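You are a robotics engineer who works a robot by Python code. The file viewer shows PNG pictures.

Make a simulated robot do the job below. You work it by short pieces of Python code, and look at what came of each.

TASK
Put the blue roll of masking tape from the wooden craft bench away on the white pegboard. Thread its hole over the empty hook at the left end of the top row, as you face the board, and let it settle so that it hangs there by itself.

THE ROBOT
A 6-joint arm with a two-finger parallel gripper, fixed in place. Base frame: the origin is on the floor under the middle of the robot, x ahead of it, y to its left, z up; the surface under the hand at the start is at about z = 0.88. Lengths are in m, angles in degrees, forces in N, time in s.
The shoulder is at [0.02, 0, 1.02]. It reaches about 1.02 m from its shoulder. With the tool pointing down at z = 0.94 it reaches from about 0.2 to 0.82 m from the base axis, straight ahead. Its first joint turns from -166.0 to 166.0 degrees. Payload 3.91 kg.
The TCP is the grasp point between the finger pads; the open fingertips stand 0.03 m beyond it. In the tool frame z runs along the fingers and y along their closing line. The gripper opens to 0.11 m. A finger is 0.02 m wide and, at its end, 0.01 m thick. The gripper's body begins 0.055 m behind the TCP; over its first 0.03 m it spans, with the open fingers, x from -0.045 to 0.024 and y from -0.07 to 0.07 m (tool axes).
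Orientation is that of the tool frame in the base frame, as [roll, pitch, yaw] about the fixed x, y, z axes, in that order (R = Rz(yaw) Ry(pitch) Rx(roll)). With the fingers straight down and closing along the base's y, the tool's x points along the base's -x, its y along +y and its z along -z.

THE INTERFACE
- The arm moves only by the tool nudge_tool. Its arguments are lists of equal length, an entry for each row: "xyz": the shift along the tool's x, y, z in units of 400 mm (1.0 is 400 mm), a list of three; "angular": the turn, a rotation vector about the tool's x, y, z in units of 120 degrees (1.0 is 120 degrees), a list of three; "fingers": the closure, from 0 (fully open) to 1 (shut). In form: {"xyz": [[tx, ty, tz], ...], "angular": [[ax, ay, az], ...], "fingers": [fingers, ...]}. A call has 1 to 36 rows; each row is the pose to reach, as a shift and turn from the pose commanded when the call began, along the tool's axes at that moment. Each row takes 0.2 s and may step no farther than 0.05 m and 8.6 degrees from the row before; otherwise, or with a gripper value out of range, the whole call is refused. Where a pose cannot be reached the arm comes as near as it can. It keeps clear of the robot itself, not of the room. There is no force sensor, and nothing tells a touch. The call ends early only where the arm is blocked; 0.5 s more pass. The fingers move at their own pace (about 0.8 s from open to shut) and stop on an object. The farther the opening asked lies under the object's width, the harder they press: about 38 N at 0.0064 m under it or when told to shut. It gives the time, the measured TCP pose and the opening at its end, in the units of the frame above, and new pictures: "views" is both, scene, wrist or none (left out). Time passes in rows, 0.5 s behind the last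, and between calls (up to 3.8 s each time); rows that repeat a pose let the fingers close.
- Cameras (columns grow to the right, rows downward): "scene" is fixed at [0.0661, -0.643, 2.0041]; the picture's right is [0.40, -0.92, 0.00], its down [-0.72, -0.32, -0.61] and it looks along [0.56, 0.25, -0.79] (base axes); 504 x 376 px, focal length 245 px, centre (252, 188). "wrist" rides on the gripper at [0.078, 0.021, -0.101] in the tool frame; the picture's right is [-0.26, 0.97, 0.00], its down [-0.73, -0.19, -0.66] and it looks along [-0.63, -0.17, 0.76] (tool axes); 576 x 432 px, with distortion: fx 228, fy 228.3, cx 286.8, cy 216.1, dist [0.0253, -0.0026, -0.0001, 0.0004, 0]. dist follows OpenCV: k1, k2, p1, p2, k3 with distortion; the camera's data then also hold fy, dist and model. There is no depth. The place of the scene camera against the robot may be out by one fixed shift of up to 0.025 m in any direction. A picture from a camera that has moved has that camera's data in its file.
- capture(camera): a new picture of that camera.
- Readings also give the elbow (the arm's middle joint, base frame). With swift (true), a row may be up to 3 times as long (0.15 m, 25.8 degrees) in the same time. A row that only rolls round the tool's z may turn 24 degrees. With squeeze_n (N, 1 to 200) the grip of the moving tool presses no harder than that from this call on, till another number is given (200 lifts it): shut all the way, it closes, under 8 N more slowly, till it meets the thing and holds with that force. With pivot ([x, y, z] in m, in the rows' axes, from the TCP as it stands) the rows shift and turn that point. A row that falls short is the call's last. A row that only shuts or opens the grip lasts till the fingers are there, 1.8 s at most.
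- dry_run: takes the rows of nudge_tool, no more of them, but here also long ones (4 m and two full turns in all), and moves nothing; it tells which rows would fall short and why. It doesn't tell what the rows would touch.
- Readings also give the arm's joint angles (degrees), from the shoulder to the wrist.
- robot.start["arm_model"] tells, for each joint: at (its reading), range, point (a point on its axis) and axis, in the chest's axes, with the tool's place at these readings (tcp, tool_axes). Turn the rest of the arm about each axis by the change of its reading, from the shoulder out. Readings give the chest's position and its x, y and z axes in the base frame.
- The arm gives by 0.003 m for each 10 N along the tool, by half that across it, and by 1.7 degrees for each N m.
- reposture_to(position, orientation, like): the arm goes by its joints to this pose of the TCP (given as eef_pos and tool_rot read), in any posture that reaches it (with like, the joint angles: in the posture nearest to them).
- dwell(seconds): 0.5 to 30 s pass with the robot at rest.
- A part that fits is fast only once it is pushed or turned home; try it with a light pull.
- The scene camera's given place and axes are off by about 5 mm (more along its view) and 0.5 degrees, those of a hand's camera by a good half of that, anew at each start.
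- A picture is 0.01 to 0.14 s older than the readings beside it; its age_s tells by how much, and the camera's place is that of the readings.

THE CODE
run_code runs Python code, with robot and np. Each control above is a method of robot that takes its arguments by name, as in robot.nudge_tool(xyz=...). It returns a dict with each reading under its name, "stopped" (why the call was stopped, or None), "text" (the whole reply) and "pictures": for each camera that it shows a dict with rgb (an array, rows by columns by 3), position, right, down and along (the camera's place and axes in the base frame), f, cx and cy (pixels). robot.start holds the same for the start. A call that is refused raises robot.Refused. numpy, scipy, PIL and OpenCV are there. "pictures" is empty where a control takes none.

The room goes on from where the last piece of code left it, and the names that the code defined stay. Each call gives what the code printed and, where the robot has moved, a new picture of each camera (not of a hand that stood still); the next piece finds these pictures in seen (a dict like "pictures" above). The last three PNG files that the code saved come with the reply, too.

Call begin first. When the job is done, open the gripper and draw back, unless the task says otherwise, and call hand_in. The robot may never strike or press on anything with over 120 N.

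Request:
begin()

```text
The code runs in /workdir/runs/start0.
time: 0.0
eef_pos: [0.3274, -0.0229, 1.2763]
tool_rot: [-179.9, 0.1, -179.9]
finger_gap: 0.1098
joint angles: [4.1, -8.4, 0.0, 86.9, 0.0, 101.4, -4.1]
elbow: [-0.0726, 0.0108, 1.4291]
chest position: [-0.0008, -0.0002, 1.0203]
chest axes: [[1.0, 0.0, 0.0], [0.0, 1.0, 0.0], [0.0, 0.0, 1.0]]
at 0 s; pictures: scene, wrist
```

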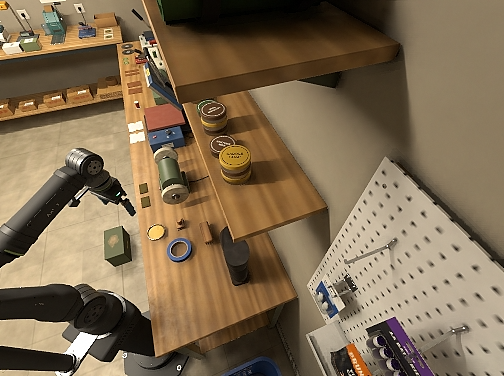

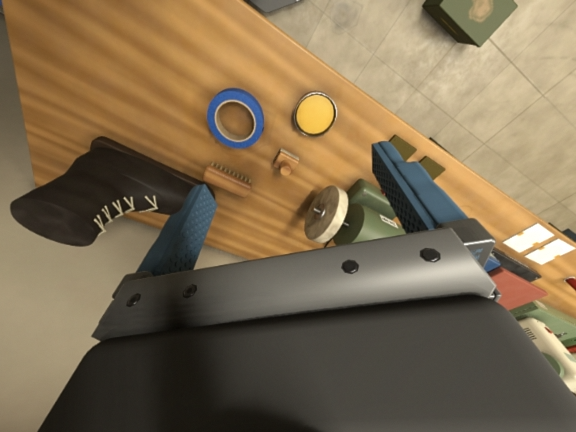

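```python
import pprint, cv2
from PIL import Image
s=robot.start
for k,v in s.items():
    if k=='pictures':
        for c,p in v.items():
            print(c,{a:(b if a!='rgb' else b.shape) for a,b in p.items()})
    else: print(k, v)
def save(img,name,scale=1,box=None):
    im=Image.fromarray(img)
    if box: im=im.crop(box)
    im=im.resize((int(im.width*scale),int(im.height*scale)),Image.LANCZOS)
    im.save(name)
save(s['pictures']['scene']['rgb'],'a.png',3)
save(s['pictures']['wrist']['rgb'],'b.png',2)
```

```text
stopped None
text time: 0.0
eef_pos: [0.3274, -0.0229, 1.2763]
tool_rot: [-179.9, 0.1, -179.9]
finger_gap: 0.1098
joint angles: [4.1, -8.4, 0.0, 86.9, 0.0, 101.4, -4.1]
elbow: [-0.0726, 0.0108, 1.4291]
chest position: [-0.0008, -0.0002, 1.0203]
chest axes: [[1.0, 0.0, 0.0], [0.0, 1.0, 0.0], [0.0, 0.0, 1.0]]
time 0.0
eef_pos [0.3274, -0.0229, 1.2763]
tool_rot [-179.9, 0.1, -179.9]
finger_gap 0.1098
joint angles [4.1, -8.4, 0.0, 86.9, 0.0, 101.4, -4.1]
elbow [-0.0726, 0.0108, 1.4291]
chest position [-0.0008, -0.0002, 1.0203]
chest axes [[1.0, 0.0, 0.0], [0.0, 1.0, 0.0], [0.0, 0.0, 1.0]]
scene {'position': array([ 0.0661, -0.643 ,  2.0041]), 'right': array([ 0.4024, -0.9155,  0.    ]), 'down': array([-0.7228, -0.3177, -0.6137]), 'along': array([ 0.5618,  0.247 , -0.7895]), 'f': 245.2, 'cx': 252.0, 'cy': 188.0, 'age_s': 0.093, 'rgb': (376, 504, 3)}
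wrist {'position': array([ 2.4770e-01, -1.3000e-03,  1.3787e+00]), 'right': array([ 0.2587,  0.9659, -0.001 ]), 'down': array([ 0.7284, -0.1945,  0.657 ]), 'along': array([ 0.6345, -0.1707, -0.7539]), 'f': 228.0, 'cx': 286.8, 'cy': 216.1, 'fy': 228.3, 'dist': array([ 0.0253, -0.0026, -0.0001,  0.0004,  0.    ]), 'model': 'radial', 'age_s': 0.029, 'rgb': (432, 576, 3)}
arm_model {'at': [4.15, -8.4, 0.0, 86.94, -0.02, 101.38, -4.12], 'range': [[-164.0, 164.0], [-84.0, 118.0], [0.0, 0.0], [2.0, 152.0], [-164.0, 164.0], [-115.0, 115.0], [-172.0, 172.0]], 'point': [[0.02, 0.0, -0.17], [0.02, 0.0, 0.0], [0.0016, 0.0013, 0.1246], [-0.0708, 0.0066, 0.4111], [0.0603, -0.0029, 0.4071], [0.3262, -0.0222, 0.4612], [0.3263, -0.0222, 0.3912]], 'axis': [[0.0, 0.0, -1.0], [0.0723, 0.9974, 0.0], [0.0, 0.0, 0.0], [0.0723, 0.9974, 0.0], [0.9775, -0.0709, 0.1987], [0.0724, 0.9974, -0.0003], [0.0014, -0.0004, -1.0]], 'slides': [False, False, False, False, False, False, False], 'tcp': [0.3264, -0.0223, 0.2562], 'tool_axes': [[-1.0, 0.0006, -0.0014], [0.0006, 1.0, -0.0004], [0.0014, -0.0004, -1.0]]}
at 0 s; pictures: a.png, b.png
```

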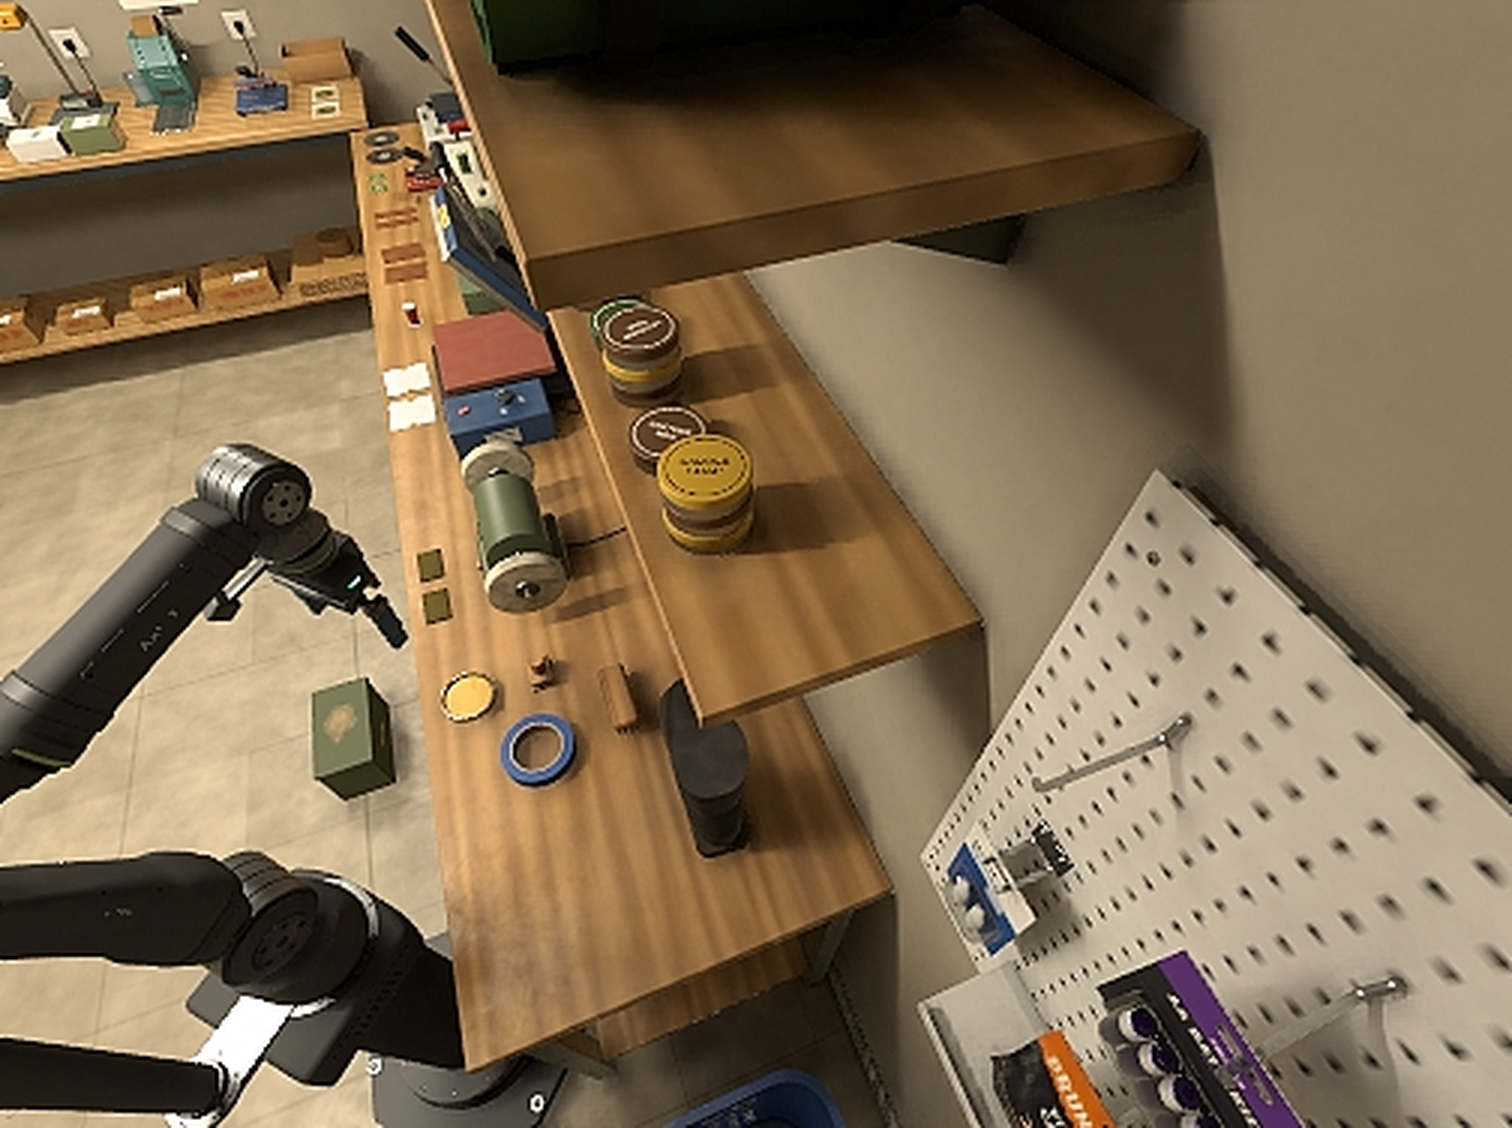

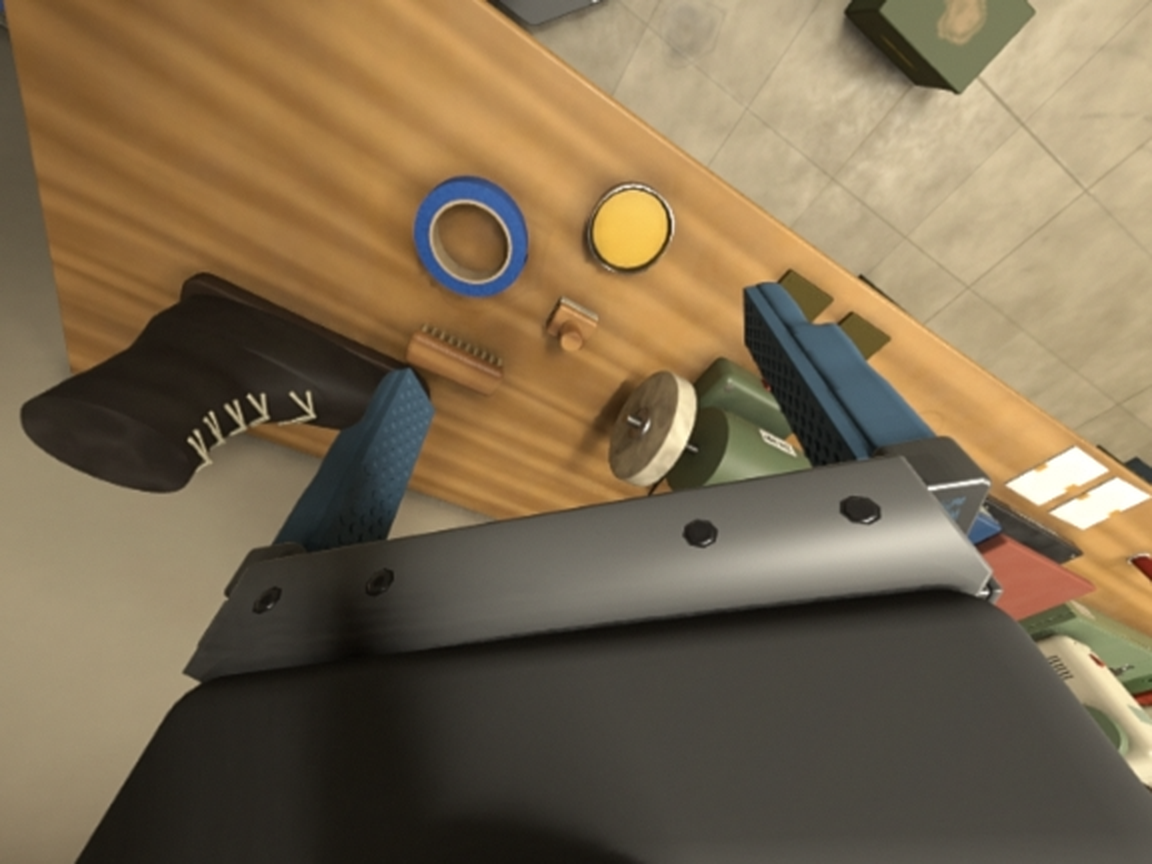

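```python
from scipy.spatial.transform import Rotation as Rot
np.set_printoptions(precision=4,suppress=True)
def ray(p,u,v):
    if 'dist' in p:
        K=np.array([[p['f'],0,p['cx']],[0,p['fy'],p['cy']],[0,0,1]])
        x,y=cv2.undistortPoints(np.array([[[u,v]]],float),K,np.array(p['dist'],float)).ravel()
    else: x,y=(u-p['cx'])/p['f'],(v-p['cy'])/p['f']
    d=x*np.array(p['right'])+y*np.array(p['down'])+np.array(p['along'])
    return np.array(p['position']),d/np.linalg.norm(d)
def proj(p,X):
    X=np.atleast_2d(X)-np.array(p['position'])
    c=np.c_[X@p['right'],X@p['down'],X@p['along']]
    if 'dist' in p:
        K=np.array([[p['f'],0,p['cx']],[0,p['fy'],p['cy']],[0,0,1]])
        return cv2.projectPoints(c,np.zeros(3),np.zeros(3),K,np.array(p['dist'],float))[0].reshape(-1,2)
    return np.c_[c[:,0]/c[:,2]*p['f']+p['cx'],c[:,1]/c[:,2]*p['f']+p['cy']]
def onz(p,u,v,z):
    o,d=ray(p,u,v); return o+d*(z-o[2])/d[2]
def tri(rs):
    A=np.zeros((3,3));b=np.zeros(3)
    for o,d in rs:
        M=np.eye(3)-np.outer(d,d);A+=M;b+=M@o
    X=np.linalg.solve(A,b)
    return X,[float(np.linalg.norm(np.cross(X-o,d))) for o,d in rs]
S0=s['pictures']['scene'];W0=s['pictures']['wrist']
print(tri([ray(S0,179.5,250),ray(W0,235.5,118)]))
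print(tri([ray(S0,156,232),ray(W0,315.5,114)]))
for n,(u,v) in dict(corner_near=(469/3,1070/3),corner_wall=(893/3,890/3),far=(352/3,133/3),boot=(720/3,850/3)).items(): print(n,onz(S0,u,v,0.88))
for n,(u,v) in dict(hooktip=(1038/3,783/3),hookbase=(1180/3,728/3),hook2base=(1390/3,990/3),boardTL=(1158/3,470/3),boardBL=(922/3,860/3),shelf1=(704/3,724/3),shelf1w=(983/3,622/3)).items(): print(n,ray(S0,u,v)[1])
save(S0['rgb'],'a.png',6,(290,140,504,376))
```

```text
(array([ 0.3667, -0.138 ,  0.9133]), [0.00034808158787383097, 0.00034808158787380257])
(array([0.3957, 0.0145, 0.9256]), [0.0004584362915416468, 0.0004584362915415093])
corner_near [-0.0196 -0.2852  0.88  ]
corner_wall [ 0.4012 -0.7111  0.88  ]
far [2.0645 1.8042 0.88  ]
boot [ 0.3516 -0.459   0.88  ]
hooktip [ 0.4506 -0.1786 -0.8747]
hookbase [ 0.5381 -0.299  -0.788 ]
hook2base [ 0.3399 -0.5037 -0.7942]
boardTL [ 0.7623 -0.1855 -0.6201]
boardBL [ 0.3285 -0.0794 -0.9412]
shelf1 [ 0.3667  0.2365 -0.8998]
shelf1w [ 0.5993 -0.0577 -0.7984]
at 0 s; pictures: a.png
```

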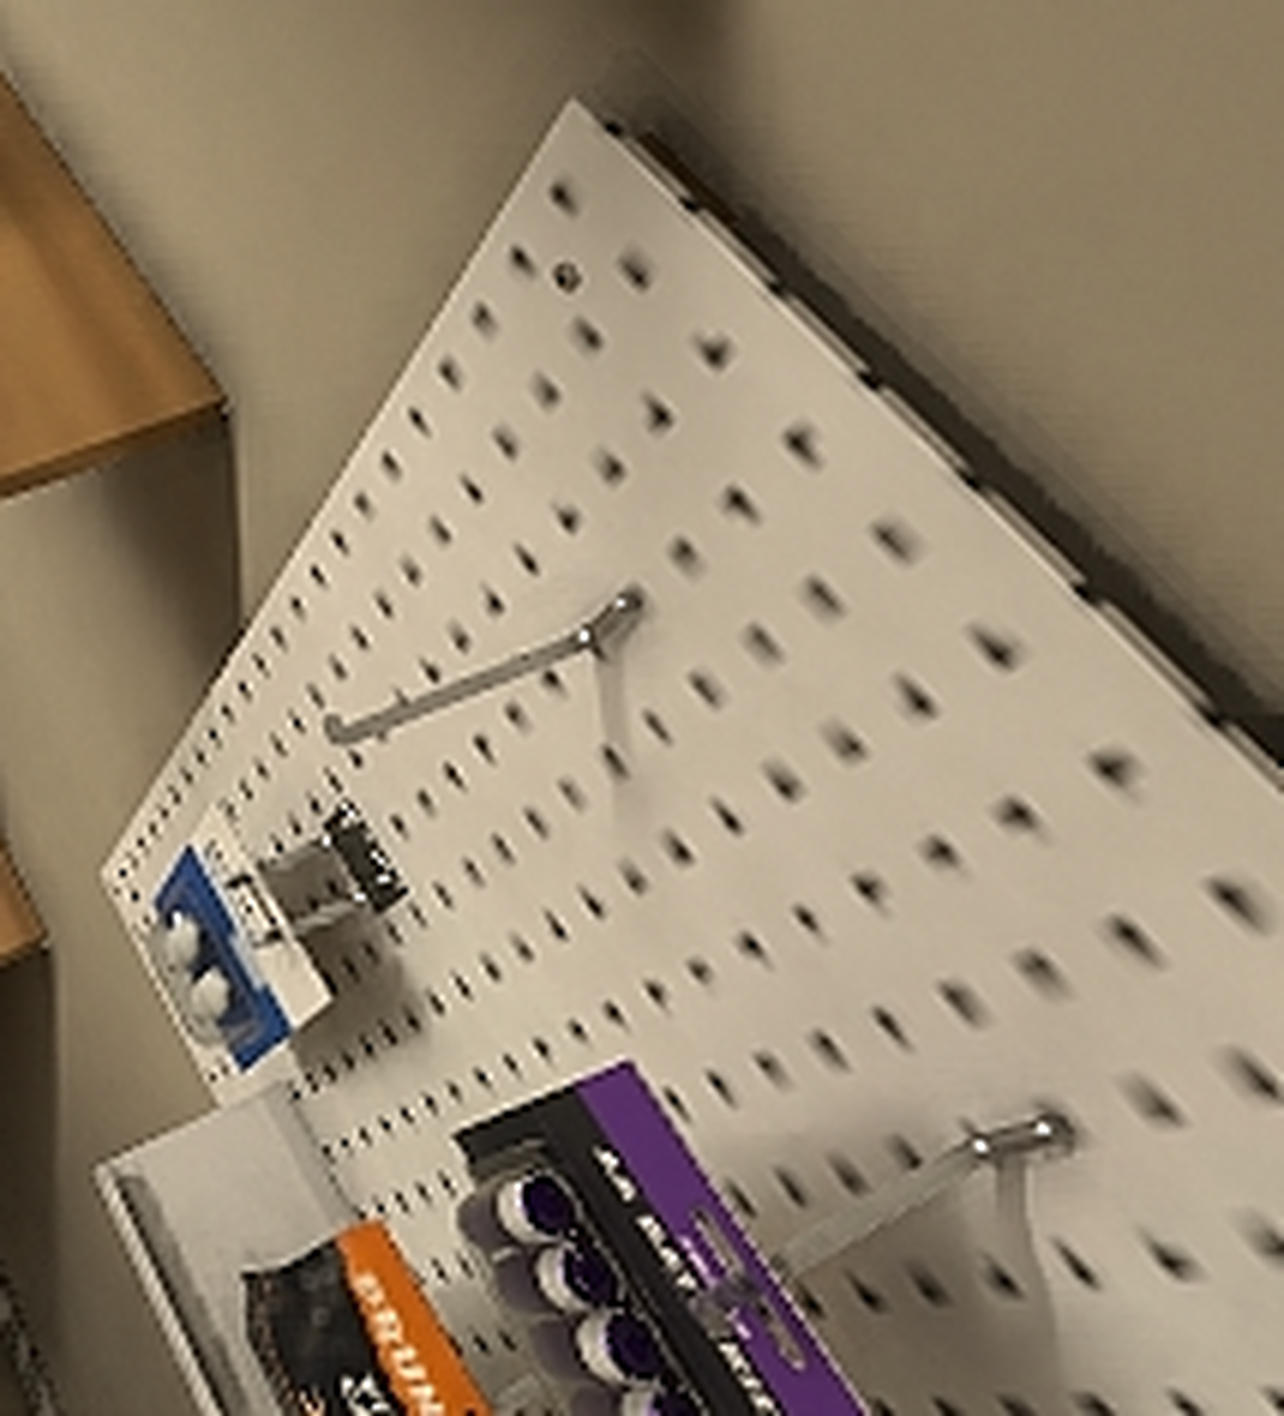

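```python
from scipy.optimize import least_squares
AM=s['arm_model']; CH=np.array([0,0,1.02])
def fk(q,full=False):
    R=np.eye(3);t=np.zeros(3);pts=[]
    for i in range(7):
        a=np.array(AM['axis'][i],float);p=np.array(AM['point'][i],float)
        pts.append(R@p+t+CH)
        if np.linalg.norm(a)<.5: continue
        Ri=Rot.from_rotvec(a/np.linalg.norm(a)*np.radians(q[i]-AM['at'][i])).as_matrix()
        t=t+R@(p-Ri@p);R=R@Ri
    P=R@np.array(AM['tcp'])+t+CH; RR=R@np.array(AM['tool_axes']).T
    return (P,RR,np.array(pts)) if full else (P,RR)
IDX=[0,1,3,4,5,6]; RG=np.array(AM['range'])
def ik(P,R,q0):
    def f(x):
        q=np.zeros(7);q[IDX]=x;p,r=fk(q)
        return np.r_[(p-P)*3,Rot.from_matrix(R.T@r).as_rotvec()]
    x0=np.clip(np.array(q0,float)[IDX],RG[IDX,0]+.01,RG[IDX,1]-.01)
    r=least_squares(f,x0,bounds=(RG[IDX,0],RG[IDX,1]))
    q=np.zeros(7);q[IDX]=r.x
    return q,float(np.linalg.norm(r.fun))
U=np.array([1,1,0])/2**.5; Wd=np.array([1,-1,0])/2**.5; Z=np.array([0,0,1.])
def B(u,w,z): return u*U+w*Wd+z*Z
def uwz(X): X=np.array(X); return np.stack([X@U,X@Wd,X@Z],-1)
def frame(z,x):
    z=np.array(z,float);z/=np.linalg.norm(z);x=np.array(x,float);x=x-z*(x@z);x/=np.linalg.norm(x)
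    return np.c_[x,np.cross(z,x),z]
last=s; grip=0.0
def pose(r=None):
    r=r or last
    return np.array(r['eef_pos']),Rot.from_euler('xyz',r['tool_rot'],degrees=True).as_matrix()
def mkrows(way,step=0.03,astep=6.0,g=None,start=None):
    P0,R0=start or pose(); xyz=[];ang=[];Pa,Ra=P0,R0
    for P,R in way:
        rv=Rot.from_matrix(Ra.T@R).as_rotvec()
        n=max(1,int(np.ceil(max(np.linalg.norm(P-Pa)/step,np.degrees(np.linalg.norm(rv))/astep))))
        for i in range(1,n+1):
            p=Pa+(P-Pa)*i/n;r=Ra@Rot.from_rotvec(rv*i/n).as_matrix()
            xyz.append((R0.T@(p-P0)/0.4).tolist());ang.append((np.degrees(Rot.from_matrix(R0.T@r).as_rotvec())/120).tolist())
        Pa,Ra=P,R
    return dict(xyz=xyz,angular=ang,fingers=[grip if g is None else g]*len(xyz))
def rep(r):
    print('t',r['time'],'pos',r['eef_pos'],'uwz',uwz(r['eef_pos']),'rot',r['tool_rot'],'gap',r['finger_gap'],'q',r['joint angles'],'stopped',r['stopped'])
def go(way,step=0.03,astep=6.0,views='both',**kw):
    global last
    rows=mkrows(way,step,astep); assert len(rows['xyz'])<=36,len(rows['xyz'])
    last=robot.nudge_tool(**rows,views=views,**kw); rep(last)
    P,R=pose(); print('  err',P-way[-1][0],np.degrees(Rot.from_matrix(way[-1][1].T@R).as_rotvec()))
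    return last
q0=np.array(s['joint angles']); print(fk(q0))
for name,x in dict(up=Z,down=-Z,left=U,right=-U).items():
  for P in [B(-0.36,0.45,1.58),B(-0.33,0.70,1.60),B(-0.33,0.70,1.55)]:
    R=frame(Wd,x); sols=[]
    for qi in [[60,20,0,60,0,-30,0],[60,20,0,60,100,30,-100],[60,20,0,60,-100,30,100],[60,20,0,60,0,30,160],[60,20,0,60,0,30,-160]]:
        q,e=ik(P,R,qi)
        if e<1e-3 and not any(np.abs(q-a).max()<1 for a in sols): sols.append(q)
    print(name,uwz(P),[np.round(a).tolist() for a in sols])
```

```text
(array([ 0.3265, -0.022 ,  1.2765]), array([[-1.    ,  0.    ,  0.0018],
       [ 0.    ,  1.    , -0.0001],
       [-0.0018, -0.0001, -1.    ]]))
up [-0.36  0.45  1.58] [[103.0, 13.0, 0.0, 52.0, -105.0, -62.0, -61.0], [103.0, 13.0, 0.0, 52.0, 75.0, 62.0, 119.0]]
up [-0.33  0.7   1.6 ] []
up [-0.33  0.7   1.55] [[81.0, 38.0, 0.0, 22.0, -126.0, -46.0, -44.0], [81.0, 38.0, 0.0, 22.0, 54.0, 46.0, 136.0]]
down [-0.36  0.45  1.58] [[103.0, 13.0, 0.0, 52.0, -105.0, -62.0, 119.0], [103.0, 13.0, 0.0, 52.0, 75.0, 62.0, -61.0]]
down [-0.33  0.7   1.6 ] []
down [-0.33  0.7   1.55] [[81.0, 38.0, 0.0, 22.0, -126.0, -46.0, 136.0], [81.0, 38.0, 0.0, 22.0, 54.0, 46.0, -44.0]]
left [-0.36  0.45  1.58] [[103.0, 13.0, 0.0, 52.0, 75.0, 62.0, 29.0], [103.0, 13.0, 0.0, 52.0, -105.0, -62.0, -151.0]]
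left [-0.33  0.7   1.6 ] []
left [-0.33  0.7   1.55] [[81.0, 38.0, 0.0, 22.0, 54.0, 46.0, 46.0], [81.0, 38.0, 0.0, 22.0, -126.0, -46.0, -134.0]]
right [-0.36  0.45  1.58] [[103.0, 13.0, 0.0, 52.0, -105.0, -62.0, 29.0], [103.0, 13.0, 0.0, 52.0, 75.0, 62.0, -151.0]]
right [-0.33  0.7   1.6 ] []
right [-0.33  0.7   1.55] [[81.0, 38.0, 0.0, 22.0, -126.0, -46.0, 46.0], [81.0, 38.0, 0.0, 22.0, 54.0, 46.0, -134.0]]
at 0 s; pictures: none, as the robot has not moved
```

```python
def jpath(qa,qb,n=30):
    return [fk(np.array(qa)+(np.array(qb)-np.array(qa))*i/n) for i in range(1,n+1)]
Pv=B(-0.36,0.38,1.52);Rv=frame(Wd,U)
qv,e=ik(Pv,Rv,[103,13,0,52,75,62,29]);print(qv,e)
way=jpath(q0,qv,30)
for P,R in way[::3]: print(uwz(P),uwz(R[:,2]))
rows=mkrows(way,0.045,8);print(len(rows['xyz']))
print(robot.dry_run(**rows)['text'])
```

```text
[111.7391   5.9992   0.      68.3217  83.37    67.6519  16.9881] 5.529413786825558e-11
[0.2129 0.2588 1.2785] [ 0.0523 -0.0102 -0.9986]
[0.2002 0.2988 1.2877] [ 0.2097 -0.0086 -0.9777]
[0.1775 0.3416 1.3018] [ 0.3589  0.0474 -0.9322]
[0.1426 0.3845 1.3204] [ 0.4815  0.1533 -0.8629]
[0.0942 0.4238 1.3432] [ 0.5617  0.2981 -0.7718]
[0.0322 0.4552 1.3698] [ 0.5877  0.4661 -0.6614]
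[-0.0421  0.4742  1.3993] [ 0.5537  0.6381 -0.535 ]
[-0.1258  0.4766  1.4311] [ 0.4607  0.7941 -0.3965]
[-0.2148  0.459   1.4642] [ 0.3164  0.9151 -0.2499]
[-0.3038  0.4192  1.4978] [ 0.134   0.9859 -0.0998]
30
every row is in reach
at 0 s; pictures: scene, wrist
```

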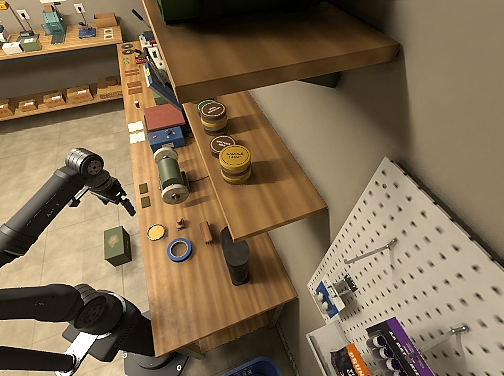

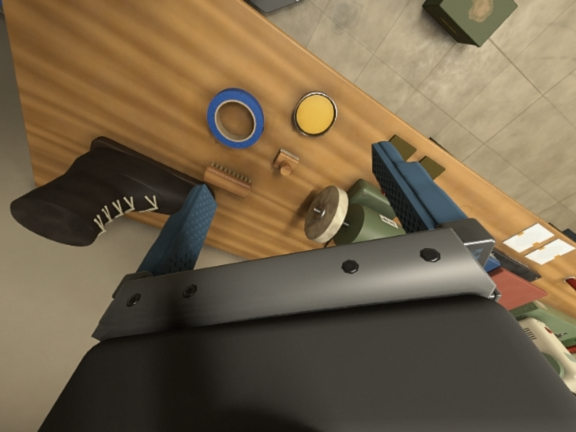

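```python
P0,R0=pose()
way2=[(P0+(Pv-P0)*(i+1)/30,R) for i,(P,R) in enumerate(way)]
q=q0
for P,R in way2:
    q,e=ik(P,R,q)
    if e>1e-3: print('bad',P)
print(q)
r=go(way2,0.045,8)
V1=r['pictures']
save(V1['wrist']['rgb'],'a.png',2)
```

```text
[111.7391   5.9992   0.      68.3217  83.37    67.6519  16.9881]
t 0.6 pos [0.3204, -0.0328, 1.2819] uwz [0.2034 0.2498 1.2819] rot [178.2, 1.0, 177.3] gap 0.1098 q [7.7, -9.5, 0.0, 87.0, 2.0, 101.6, -4.7] stopped None
  err [ 0.3063  0.4905 -0.2381] [ 42.0086  99.7193 -97.3835]
at 1 s; pictures: scene, wrist, a.png
```

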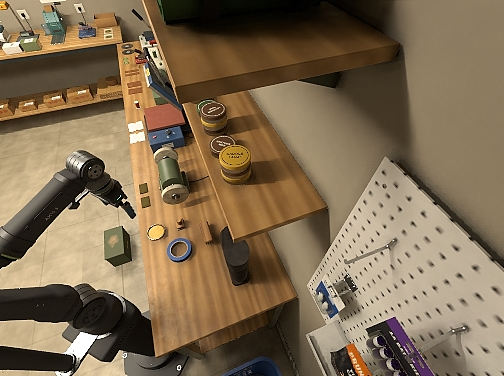

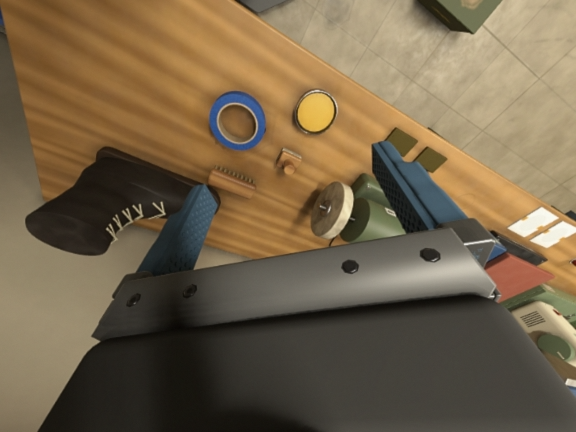

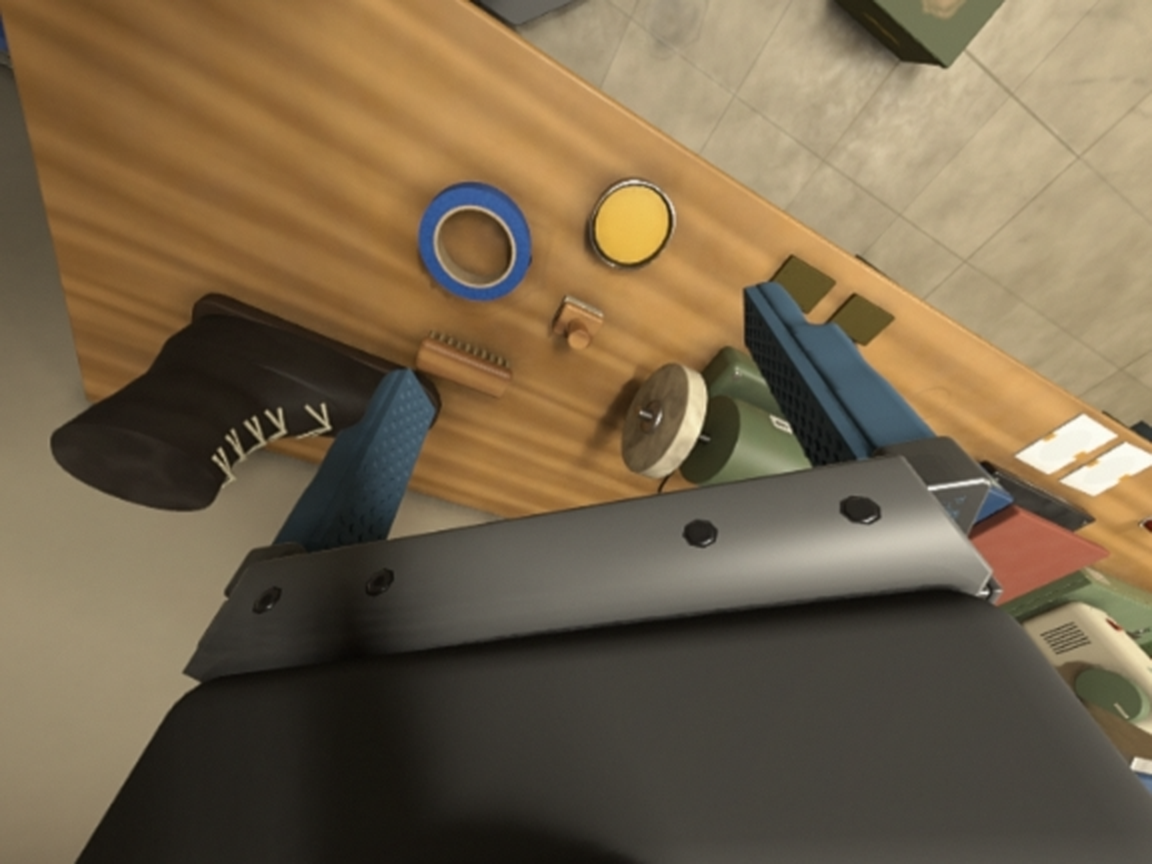

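```python
print(r['text'])
rows=mkrows(way2[1:],0.045,8)
print(robot.dry_run(**rows)['text'])
```

```text
time: 0.6
eef_pos: [0.3204, -0.0328, 1.2819]
tool_rot: [178.2, 1.0, 177.3]
finger_gap: 0.1098
joint angles: [7.7, -9.5, 0.0, 87.0, 2.0, 101.6, -4.7]
elbow: [-0.0781, 0.0136, 1.4303]
out of reach, approached as far as the arm can: row 1 (row 1: the arm would meet the robot's body; short by 0.006 m and 2.0 degrees)
joints allow a turn about the tool's z of: [170.0, -160.0]
chest position: [-0.0008, -0.0002, 1.0203]
chest axes: [[1.0, 0.0, 0.0], [0.0, 1.0, 0.0001], [0.0, -0.0001, 1.0]]
would fall short: row 1, 2, 3, 4, 5, 6, 7, 8, 9, 10, 11, 12, 13, 14, 15, 16, 17, 18, 19, 20, 21, 22, 23, 24, 25, 26, 27, 28, 29 (row 1: the arm would meet the robot's body; short by 0.03 m and 6.0 degrees; another posture of the arm reaches the last pose)
at 1 s; pictures: scene, wrist
```

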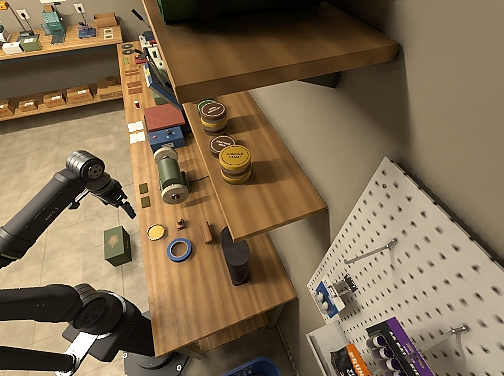

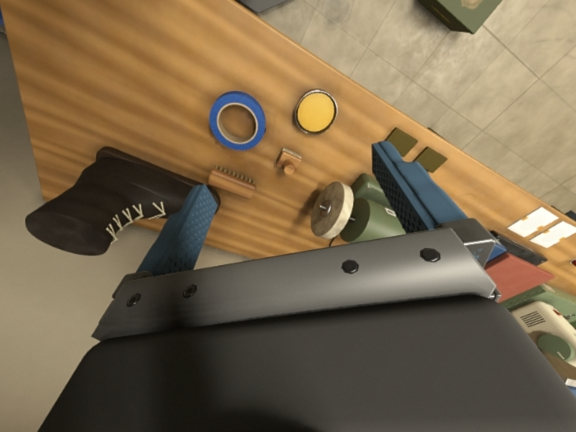

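```python
def cq(): return np.array(last['joint angles'],float)
qm=np.array([85,-8,0,86,20,92,0.])
way=jpath(cq(),qm,16)+jpath(qm,qv,18)
for P,R in way[::3]: print(uwz(P),uwz(R[:,2]))
rows=mkrows(way,0.048,8.4);print(len(rows['xyz']))
d=robot.dry_run(**rows)['text'];print(d)
if 'every row' in d:
    r=go(way,0.048,8.4)
    V1=r['pictures']
    save(V1['wrist']['rgb'],'a.png',2)
```

```text
[0.1866 0.2647 1.2819] [ 0.0588 -0.0074 -0.9982]
[0.1322 0.3038 1.2829] [ 0.123   0.0169 -0.9923]
[0.0684 0.3312 1.2849] [ 0.1748  0.0715 -0.982 ]
[-0.0025  0.3445  1.2876] [ 0.2031  0.1507 -0.9675]
[-0.0773  0.3417  1.2913] [ 0.1993  0.2453 -0.9487]
[-0.1522  0.3214  1.2957] [ 0.1583  0.3432 -0.9258]
[-0.1715  0.3521  1.3225] [ 0.2066  0.5151 -0.8319]
[-0.1979  0.3769  1.3554] [ 0.2225  0.6737 -0.7047]
[-0.2311  0.3938  1.3931] [ 0.206   0.8092 -0.5502]
[-0.2701  0.4007  1.4343] [ 0.1599  0.9128 -0.3757]
[-0.3137  0.3964  1.4772] [ 0.0891  0.9779 -0.1894]
[-0.36  0.38  1.52] [-0.  1.  0.]
34
would fall short: row 1, 2, 3, 4, 5, 6, 7, 8, 9, 10, 11, 12, 13, 14, 15, 16, 17, 18, 19, 20, 21, 22, 23, 24, 25, 26, 27, 28, 29, 30, 31, 32, 33, 34 (row 1: the arm would meet the robot's body; short by 0.021 m and 5.0 degrees; another posture of the arm reaches the last pose)
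at 1 s; pictures: scene, wrist
```

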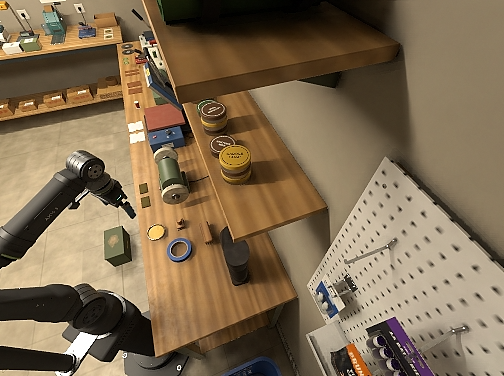

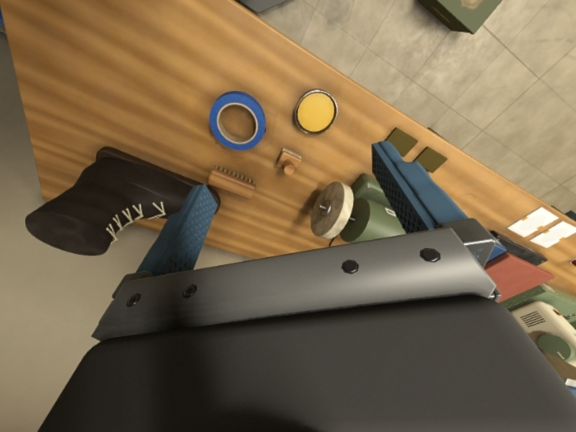

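```python
for j in IDX:
    for dq in (6,-6):
        q=cq();q[j]+=dq
        rows=mkrows(jpath(cq(),q,3),0.048,8.4)
        print(j,dq,robot.dry_run(**rows)['text'])
```

```text
0 6 would fall short: row 1, 2, 3 (row 1: the arm would meet the robot's body; short by 0.01 m and 2.0 degrees; no clear posture reaches the last pose from here; it does with the tool turned by [-9.0, 12.0, 0.0] degrees about the base axes)
0 -6 would fall short: row 1 (row 1: the arm would meet the robot's body; short by 0.004 m and 1.0 degrees; another posture of the arm reaches the last pose)
1 6 every row is in reach
1 -6 would fall short: row 1, 2, 3 (row 1: the arm would meet the robot's body; short by 0.015 m and 2.0 degrees; no clear posture reaches the last pose from here; it does with the tool turned by [1.0, 15.0, 0.0] degrees about the base axes)
3 6 would fall short: row 1, 2, 3 (row 1: the arm would meet the robot's body; short by 0.012 m and 2.0 degrees; no clear posture reaches the last pose from here; it does with the tool turned by [-15.0, 1.0, 1.0] degrees about the base axes)
3 -6 would fall short: row 1, 2, 3 (row 1: the arm would meet the robot's body; short by 0.012 m and 2.0 degrees; no clear posture reaches the last pose from here; it does with the tool turned by [-10.0, 11.0, -1.0] degrees about the base axes)
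4 6 would fall short: row 1, 2, 3 (row 1: the arm would meet the robot's body; short by 0.005 m and 2.0 degrees; no clear posture reaches the last pose from here; it does with the tool turned by [-10.0, 11.0, 1.0] degrees about the base axes)
4 -6 would fall short: row 1, 2, 3 (row 1: the arm would meet the robot's body; short by 0.006 m and 1.0 degrees; no clear posture reaches the last pose from here; it does with the tool turned by [-15.0, 1.0, 0.0] degrees about the base axes)
5 6 would fall short: row 1, 2, 3 (row 1: the arm would meet the robot's body; short by 0.006 m and 1.0 degrees; no clear posture reaches the last pose from here; it does with the tool turned by [15.0, -1.0, -1.0] degrees about the base axes)
5 -6 would fall short: row 1, 2, 3 (row 1: the arm would meet the robot's body; short by 0.005 m and 2.0 degrees; no clear posture reaches the last pose from here; it does with the tool turned by [-15.0, 1.0, -2.0] degrees about the base axes)
6 6 would fall short: row 2, 3 (row 2: the arm would meet the robot's body; short by 0.001 m and 3.0 degrees; no clear posture reaches the last pose from here; it does with the tool turned by [-15.0, 2.0, 0.0] degrees about the base axes)
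6 -6 would fall short: row 2, 3 (row 2: the arm would meet the robot's body; short by 0.001 m and 4.0 degrees; no clear posture reaches the last pose from here; it does with the tool turned by [-11.0, 10.0, 0.0] degrees about the base axes)
at 1 s; pictures: scene, wrist
```

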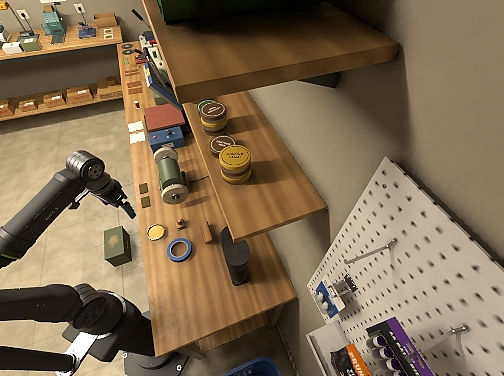

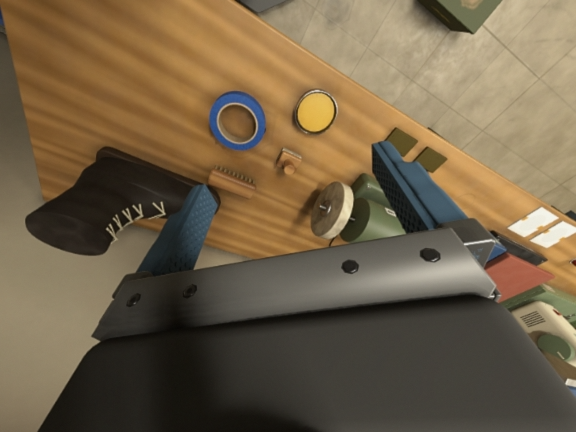

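```python
qa=cq();qa[1]=-4;qa[3]=82
qm=np.array([88,-2,0,80,20,94,0.])
way=jpath(cq(),qa,2)+jpath(qa,qm,15)+jpath(qm,qv,17)
for P,R in way[::3]: print(uwz(P),uwz(R[:,2]))
rows=mkrows(way,0.048,8.4);print(len(rows['xyz']))
d=robot.dry_run(**rows)['text'];print(d)
if 'every row' in d:
    r=go(way,0.048,8.4)
    V1=r['pictures']
    save(V1['wrist']['rgb'],'a.png',2)
```

```text
[0.2139 0.2647 1.2843] [ 0.034  -0.0118 -0.9994]
[0.1825 0.3158 1.2866] [ 0.0783 -0.0122 -0.9969]
[0.1064 0.3562 1.2886] [ 0.1442  0.0232 -0.9893]
[0.02   0.3775 1.2914] [ 0.1914  0.0923 -0.9772]
[-0.0718  0.3767  1.2952] [ 0.2069  0.186  -0.9605]
[-0.1636  0.3523  1.2998] [ 0.1815  0.2908 -0.9394]
[-0.2033  0.3575  1.3179] [ 0.1955  0.453  -0.8698]
[-0.224   0.3809  1.3489] [ 0.2168  0.6316 -0.7444]
[-0.2509  0.3966  1.3865] [ 0.2046  0.7846 -0.5853]
[-0.2834  0.4026  1.429 ] [ 0.1609  0.9017 -0.4013]
[-0.3203  0.3974  1.4742] [ 0.0905  0.9751 -0.2026]
[-0.36  0.38  1.52] [-0.  1.  0.]
34
every row is in reach
t 7.9 pos [0.0115, -0.5248, 1.5171] uwz [-0.363   0.3792  1.5171] rot [90.0, -0.1, 44.9] gap 0.1098 q [111.9, 6.3, 0.0, 68.3, 83.5, 67.7, 16.8] stopped None
  err [-0.0026 -0.0015 -0.0029] [-0.0001 -0.1     0.1   ]
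at 8 s; pictures: scene, wrist, a.png
```

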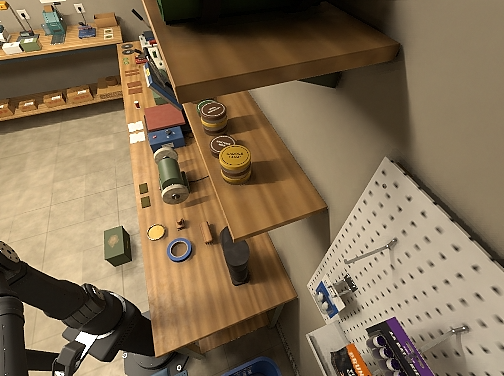

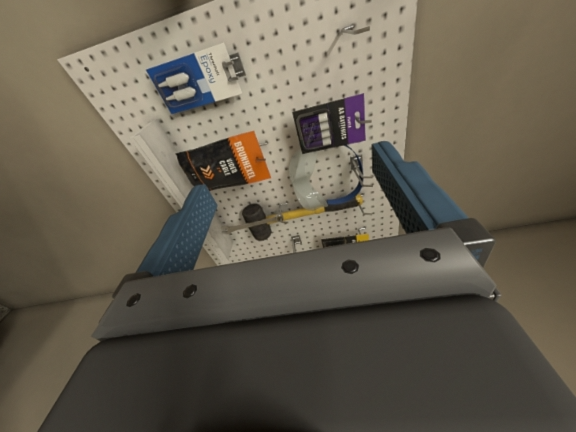

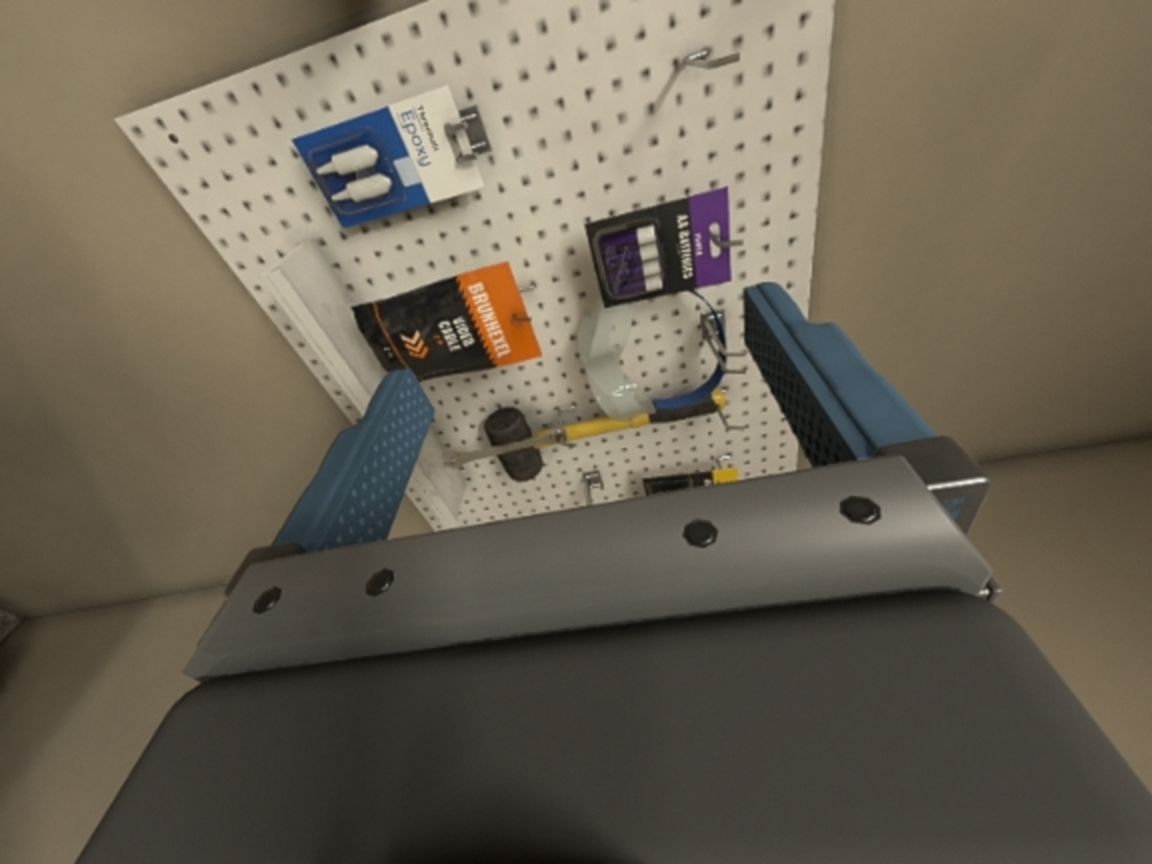

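```python
W1=V1['wrist'];S1=V1['scene']
save(W1['rgb'],'a.png',10,(310,0,400,70))
save(S1['rgb'],'b.png',12,(335,225,410,280))
for n,a,b in [('tip',(369,29),(345.3,260.5)),('base',(353,26),(395,240)),('bend',(345,30),(388,246)),('BL',(57.5,59.5),(307,286.5))]:
    X,e=tri([ray(W1,*a),ray(S1,*b)]);print(n,X,uwz(X),e)
```

```text
tip [ 0.252  -0.7163  1.6423] [-0.3283  0.6847  1.6423] [0.000936359033187753, 0.0009363590331876424]
base [ 0.3196 -0.7833  1.6409] [-0.3279  0.7798  1.6409] [0.0006617654305700879, 0.000661765430570188]
bend [ 0.3138 -0.7791  1.6263] [-0.329   0.7728  1.6263] [0.0005295255194261183, 0.0005295255194262653]
BL [ 0.3711 -0.7146  1.1333] [-0.2429  0.7676  1.1333] [0.0011623925240184226, 0.001162392524018582]
at 8 s; pictures: a.png, b.png
```

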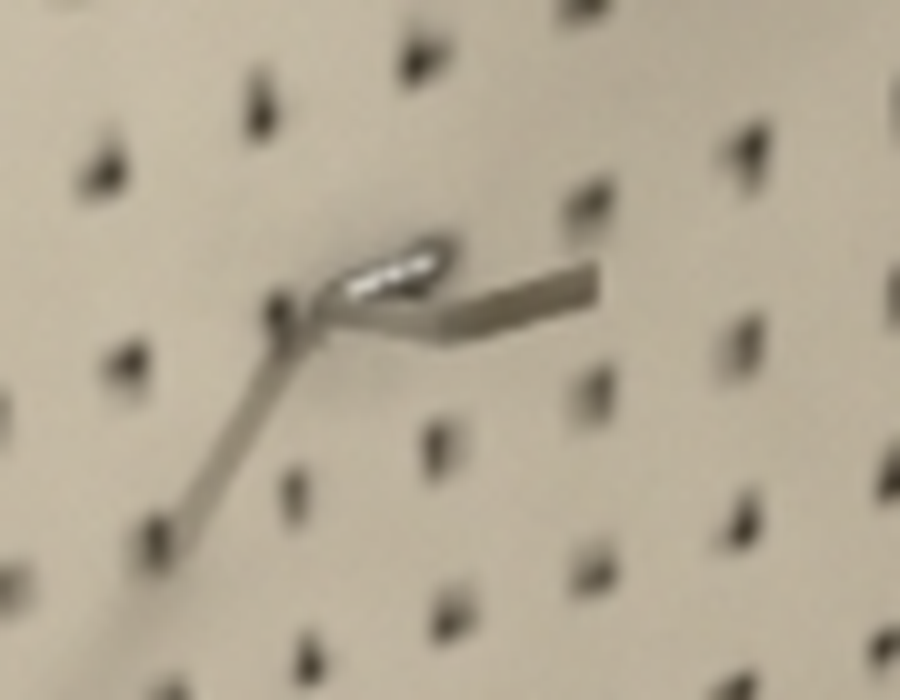

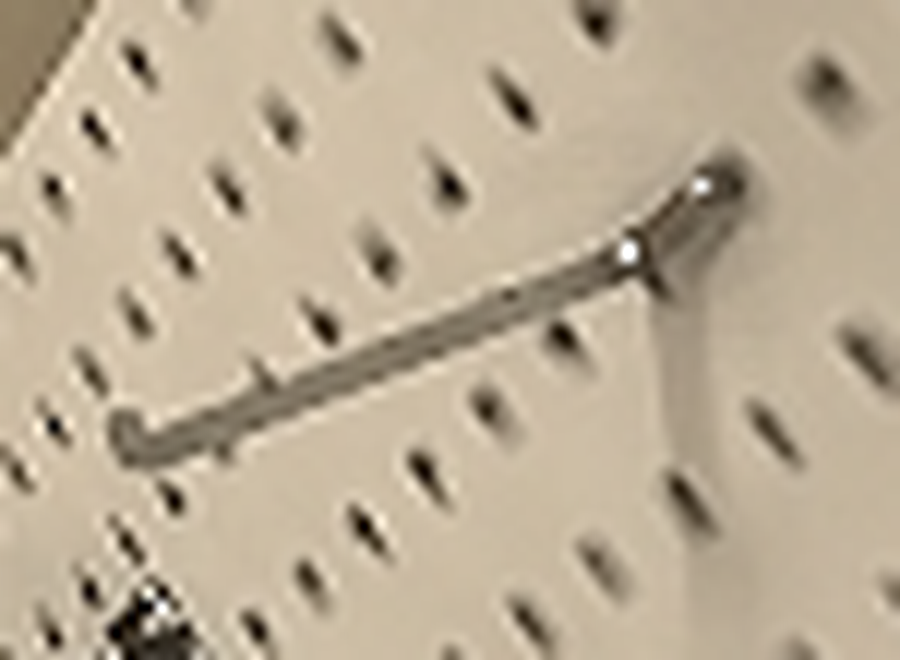

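```python
views=[W1]
for i,P in enumerate([B(-0.29,0.52,1.60),B(-0.35,0.58,1.54),B(-0.33,0.52,1.68)]):
    w_=[(P,Rv)]
    d=robot.dry_run(**mkrows(w_))['text'];print(d)
    if 'every row' not in d: continue
    r=go(w_,0.025);robot.dwell(seconds=0.5)
    c=robot.capture(camera='wrist');p=c['pictures']['wrist'];views.append(p);last=c if 'eef_pos' in c else last
    uv=proj(p,[B(-0.328,0.685,1.642),B(-0.329,0.773,1.626)]);print(uv)
    cx,cy=np.round(uv.mean(0)).astype(int);box=(cx-60,cy-60,cx+60,cy+60);print(box)
    save(p['rgb'],f'v{i}.png',8,box)
```

```text
every row is in reach
t 10.0 pos [0.1648, -0.5729, 1.6024] uwz [-0.2886  0.5216  1.6024] rot [90.1, -0.1, 44.9] gap 0.1098 q [89.9, 12.6, 0.0, 48.6, 64.0, 51.6, 38.2] stopped None
  err [ 0.0022 -0.0001  0.0024] [ 0.0999 -0.0999  0.1001]
[[327.3495 139.0456]
 [308.9212 118.3396]]
(np.int64(258), np.int64(69), np.int64(378), np.int64(189))
every row is in reach
t 11.9 pos [0.1617, -0.659, 1.5402] uwz [-0.3516  0.5803  1.5402] rot [90.1, -0.1, 44.9] gap 0.1098 q [90.3, 22.3, 0.0, 45.9, 69.7, 49.2, 29.6] stopped None
  err [-0.0009 -0.0014  0.0002] [ 0.0999 -0.0999  0.1001]
[[406.3654  70.2223]
 [358.3329  60.9881]]
(np.int64(322), np.int64(6), np.int64(442), np.int64(126))
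every row is in reach
t 14.2 pos [0.1334, -0.5974, 1.6797] uwz [-0.3281  0.5168  1.6797] rot [89.6, 0.1, 45.3] gap 0.1098 q [94.0, 26.0, 0.0, 17.7, 58.2, 62.9, 53.9] stopped None
  err [-0.001   0.0036 -0.0003] [-0.4003  0.3003 -0.099 ]
[[253.3966 121.4278]
 [249.6479 104.2382]]
(np.int64(192), np.int64(53), np.int64(312), np.int64(173))
at 15 s; pictures: scene, wrist, v0.png, v1.png, v2.png
```

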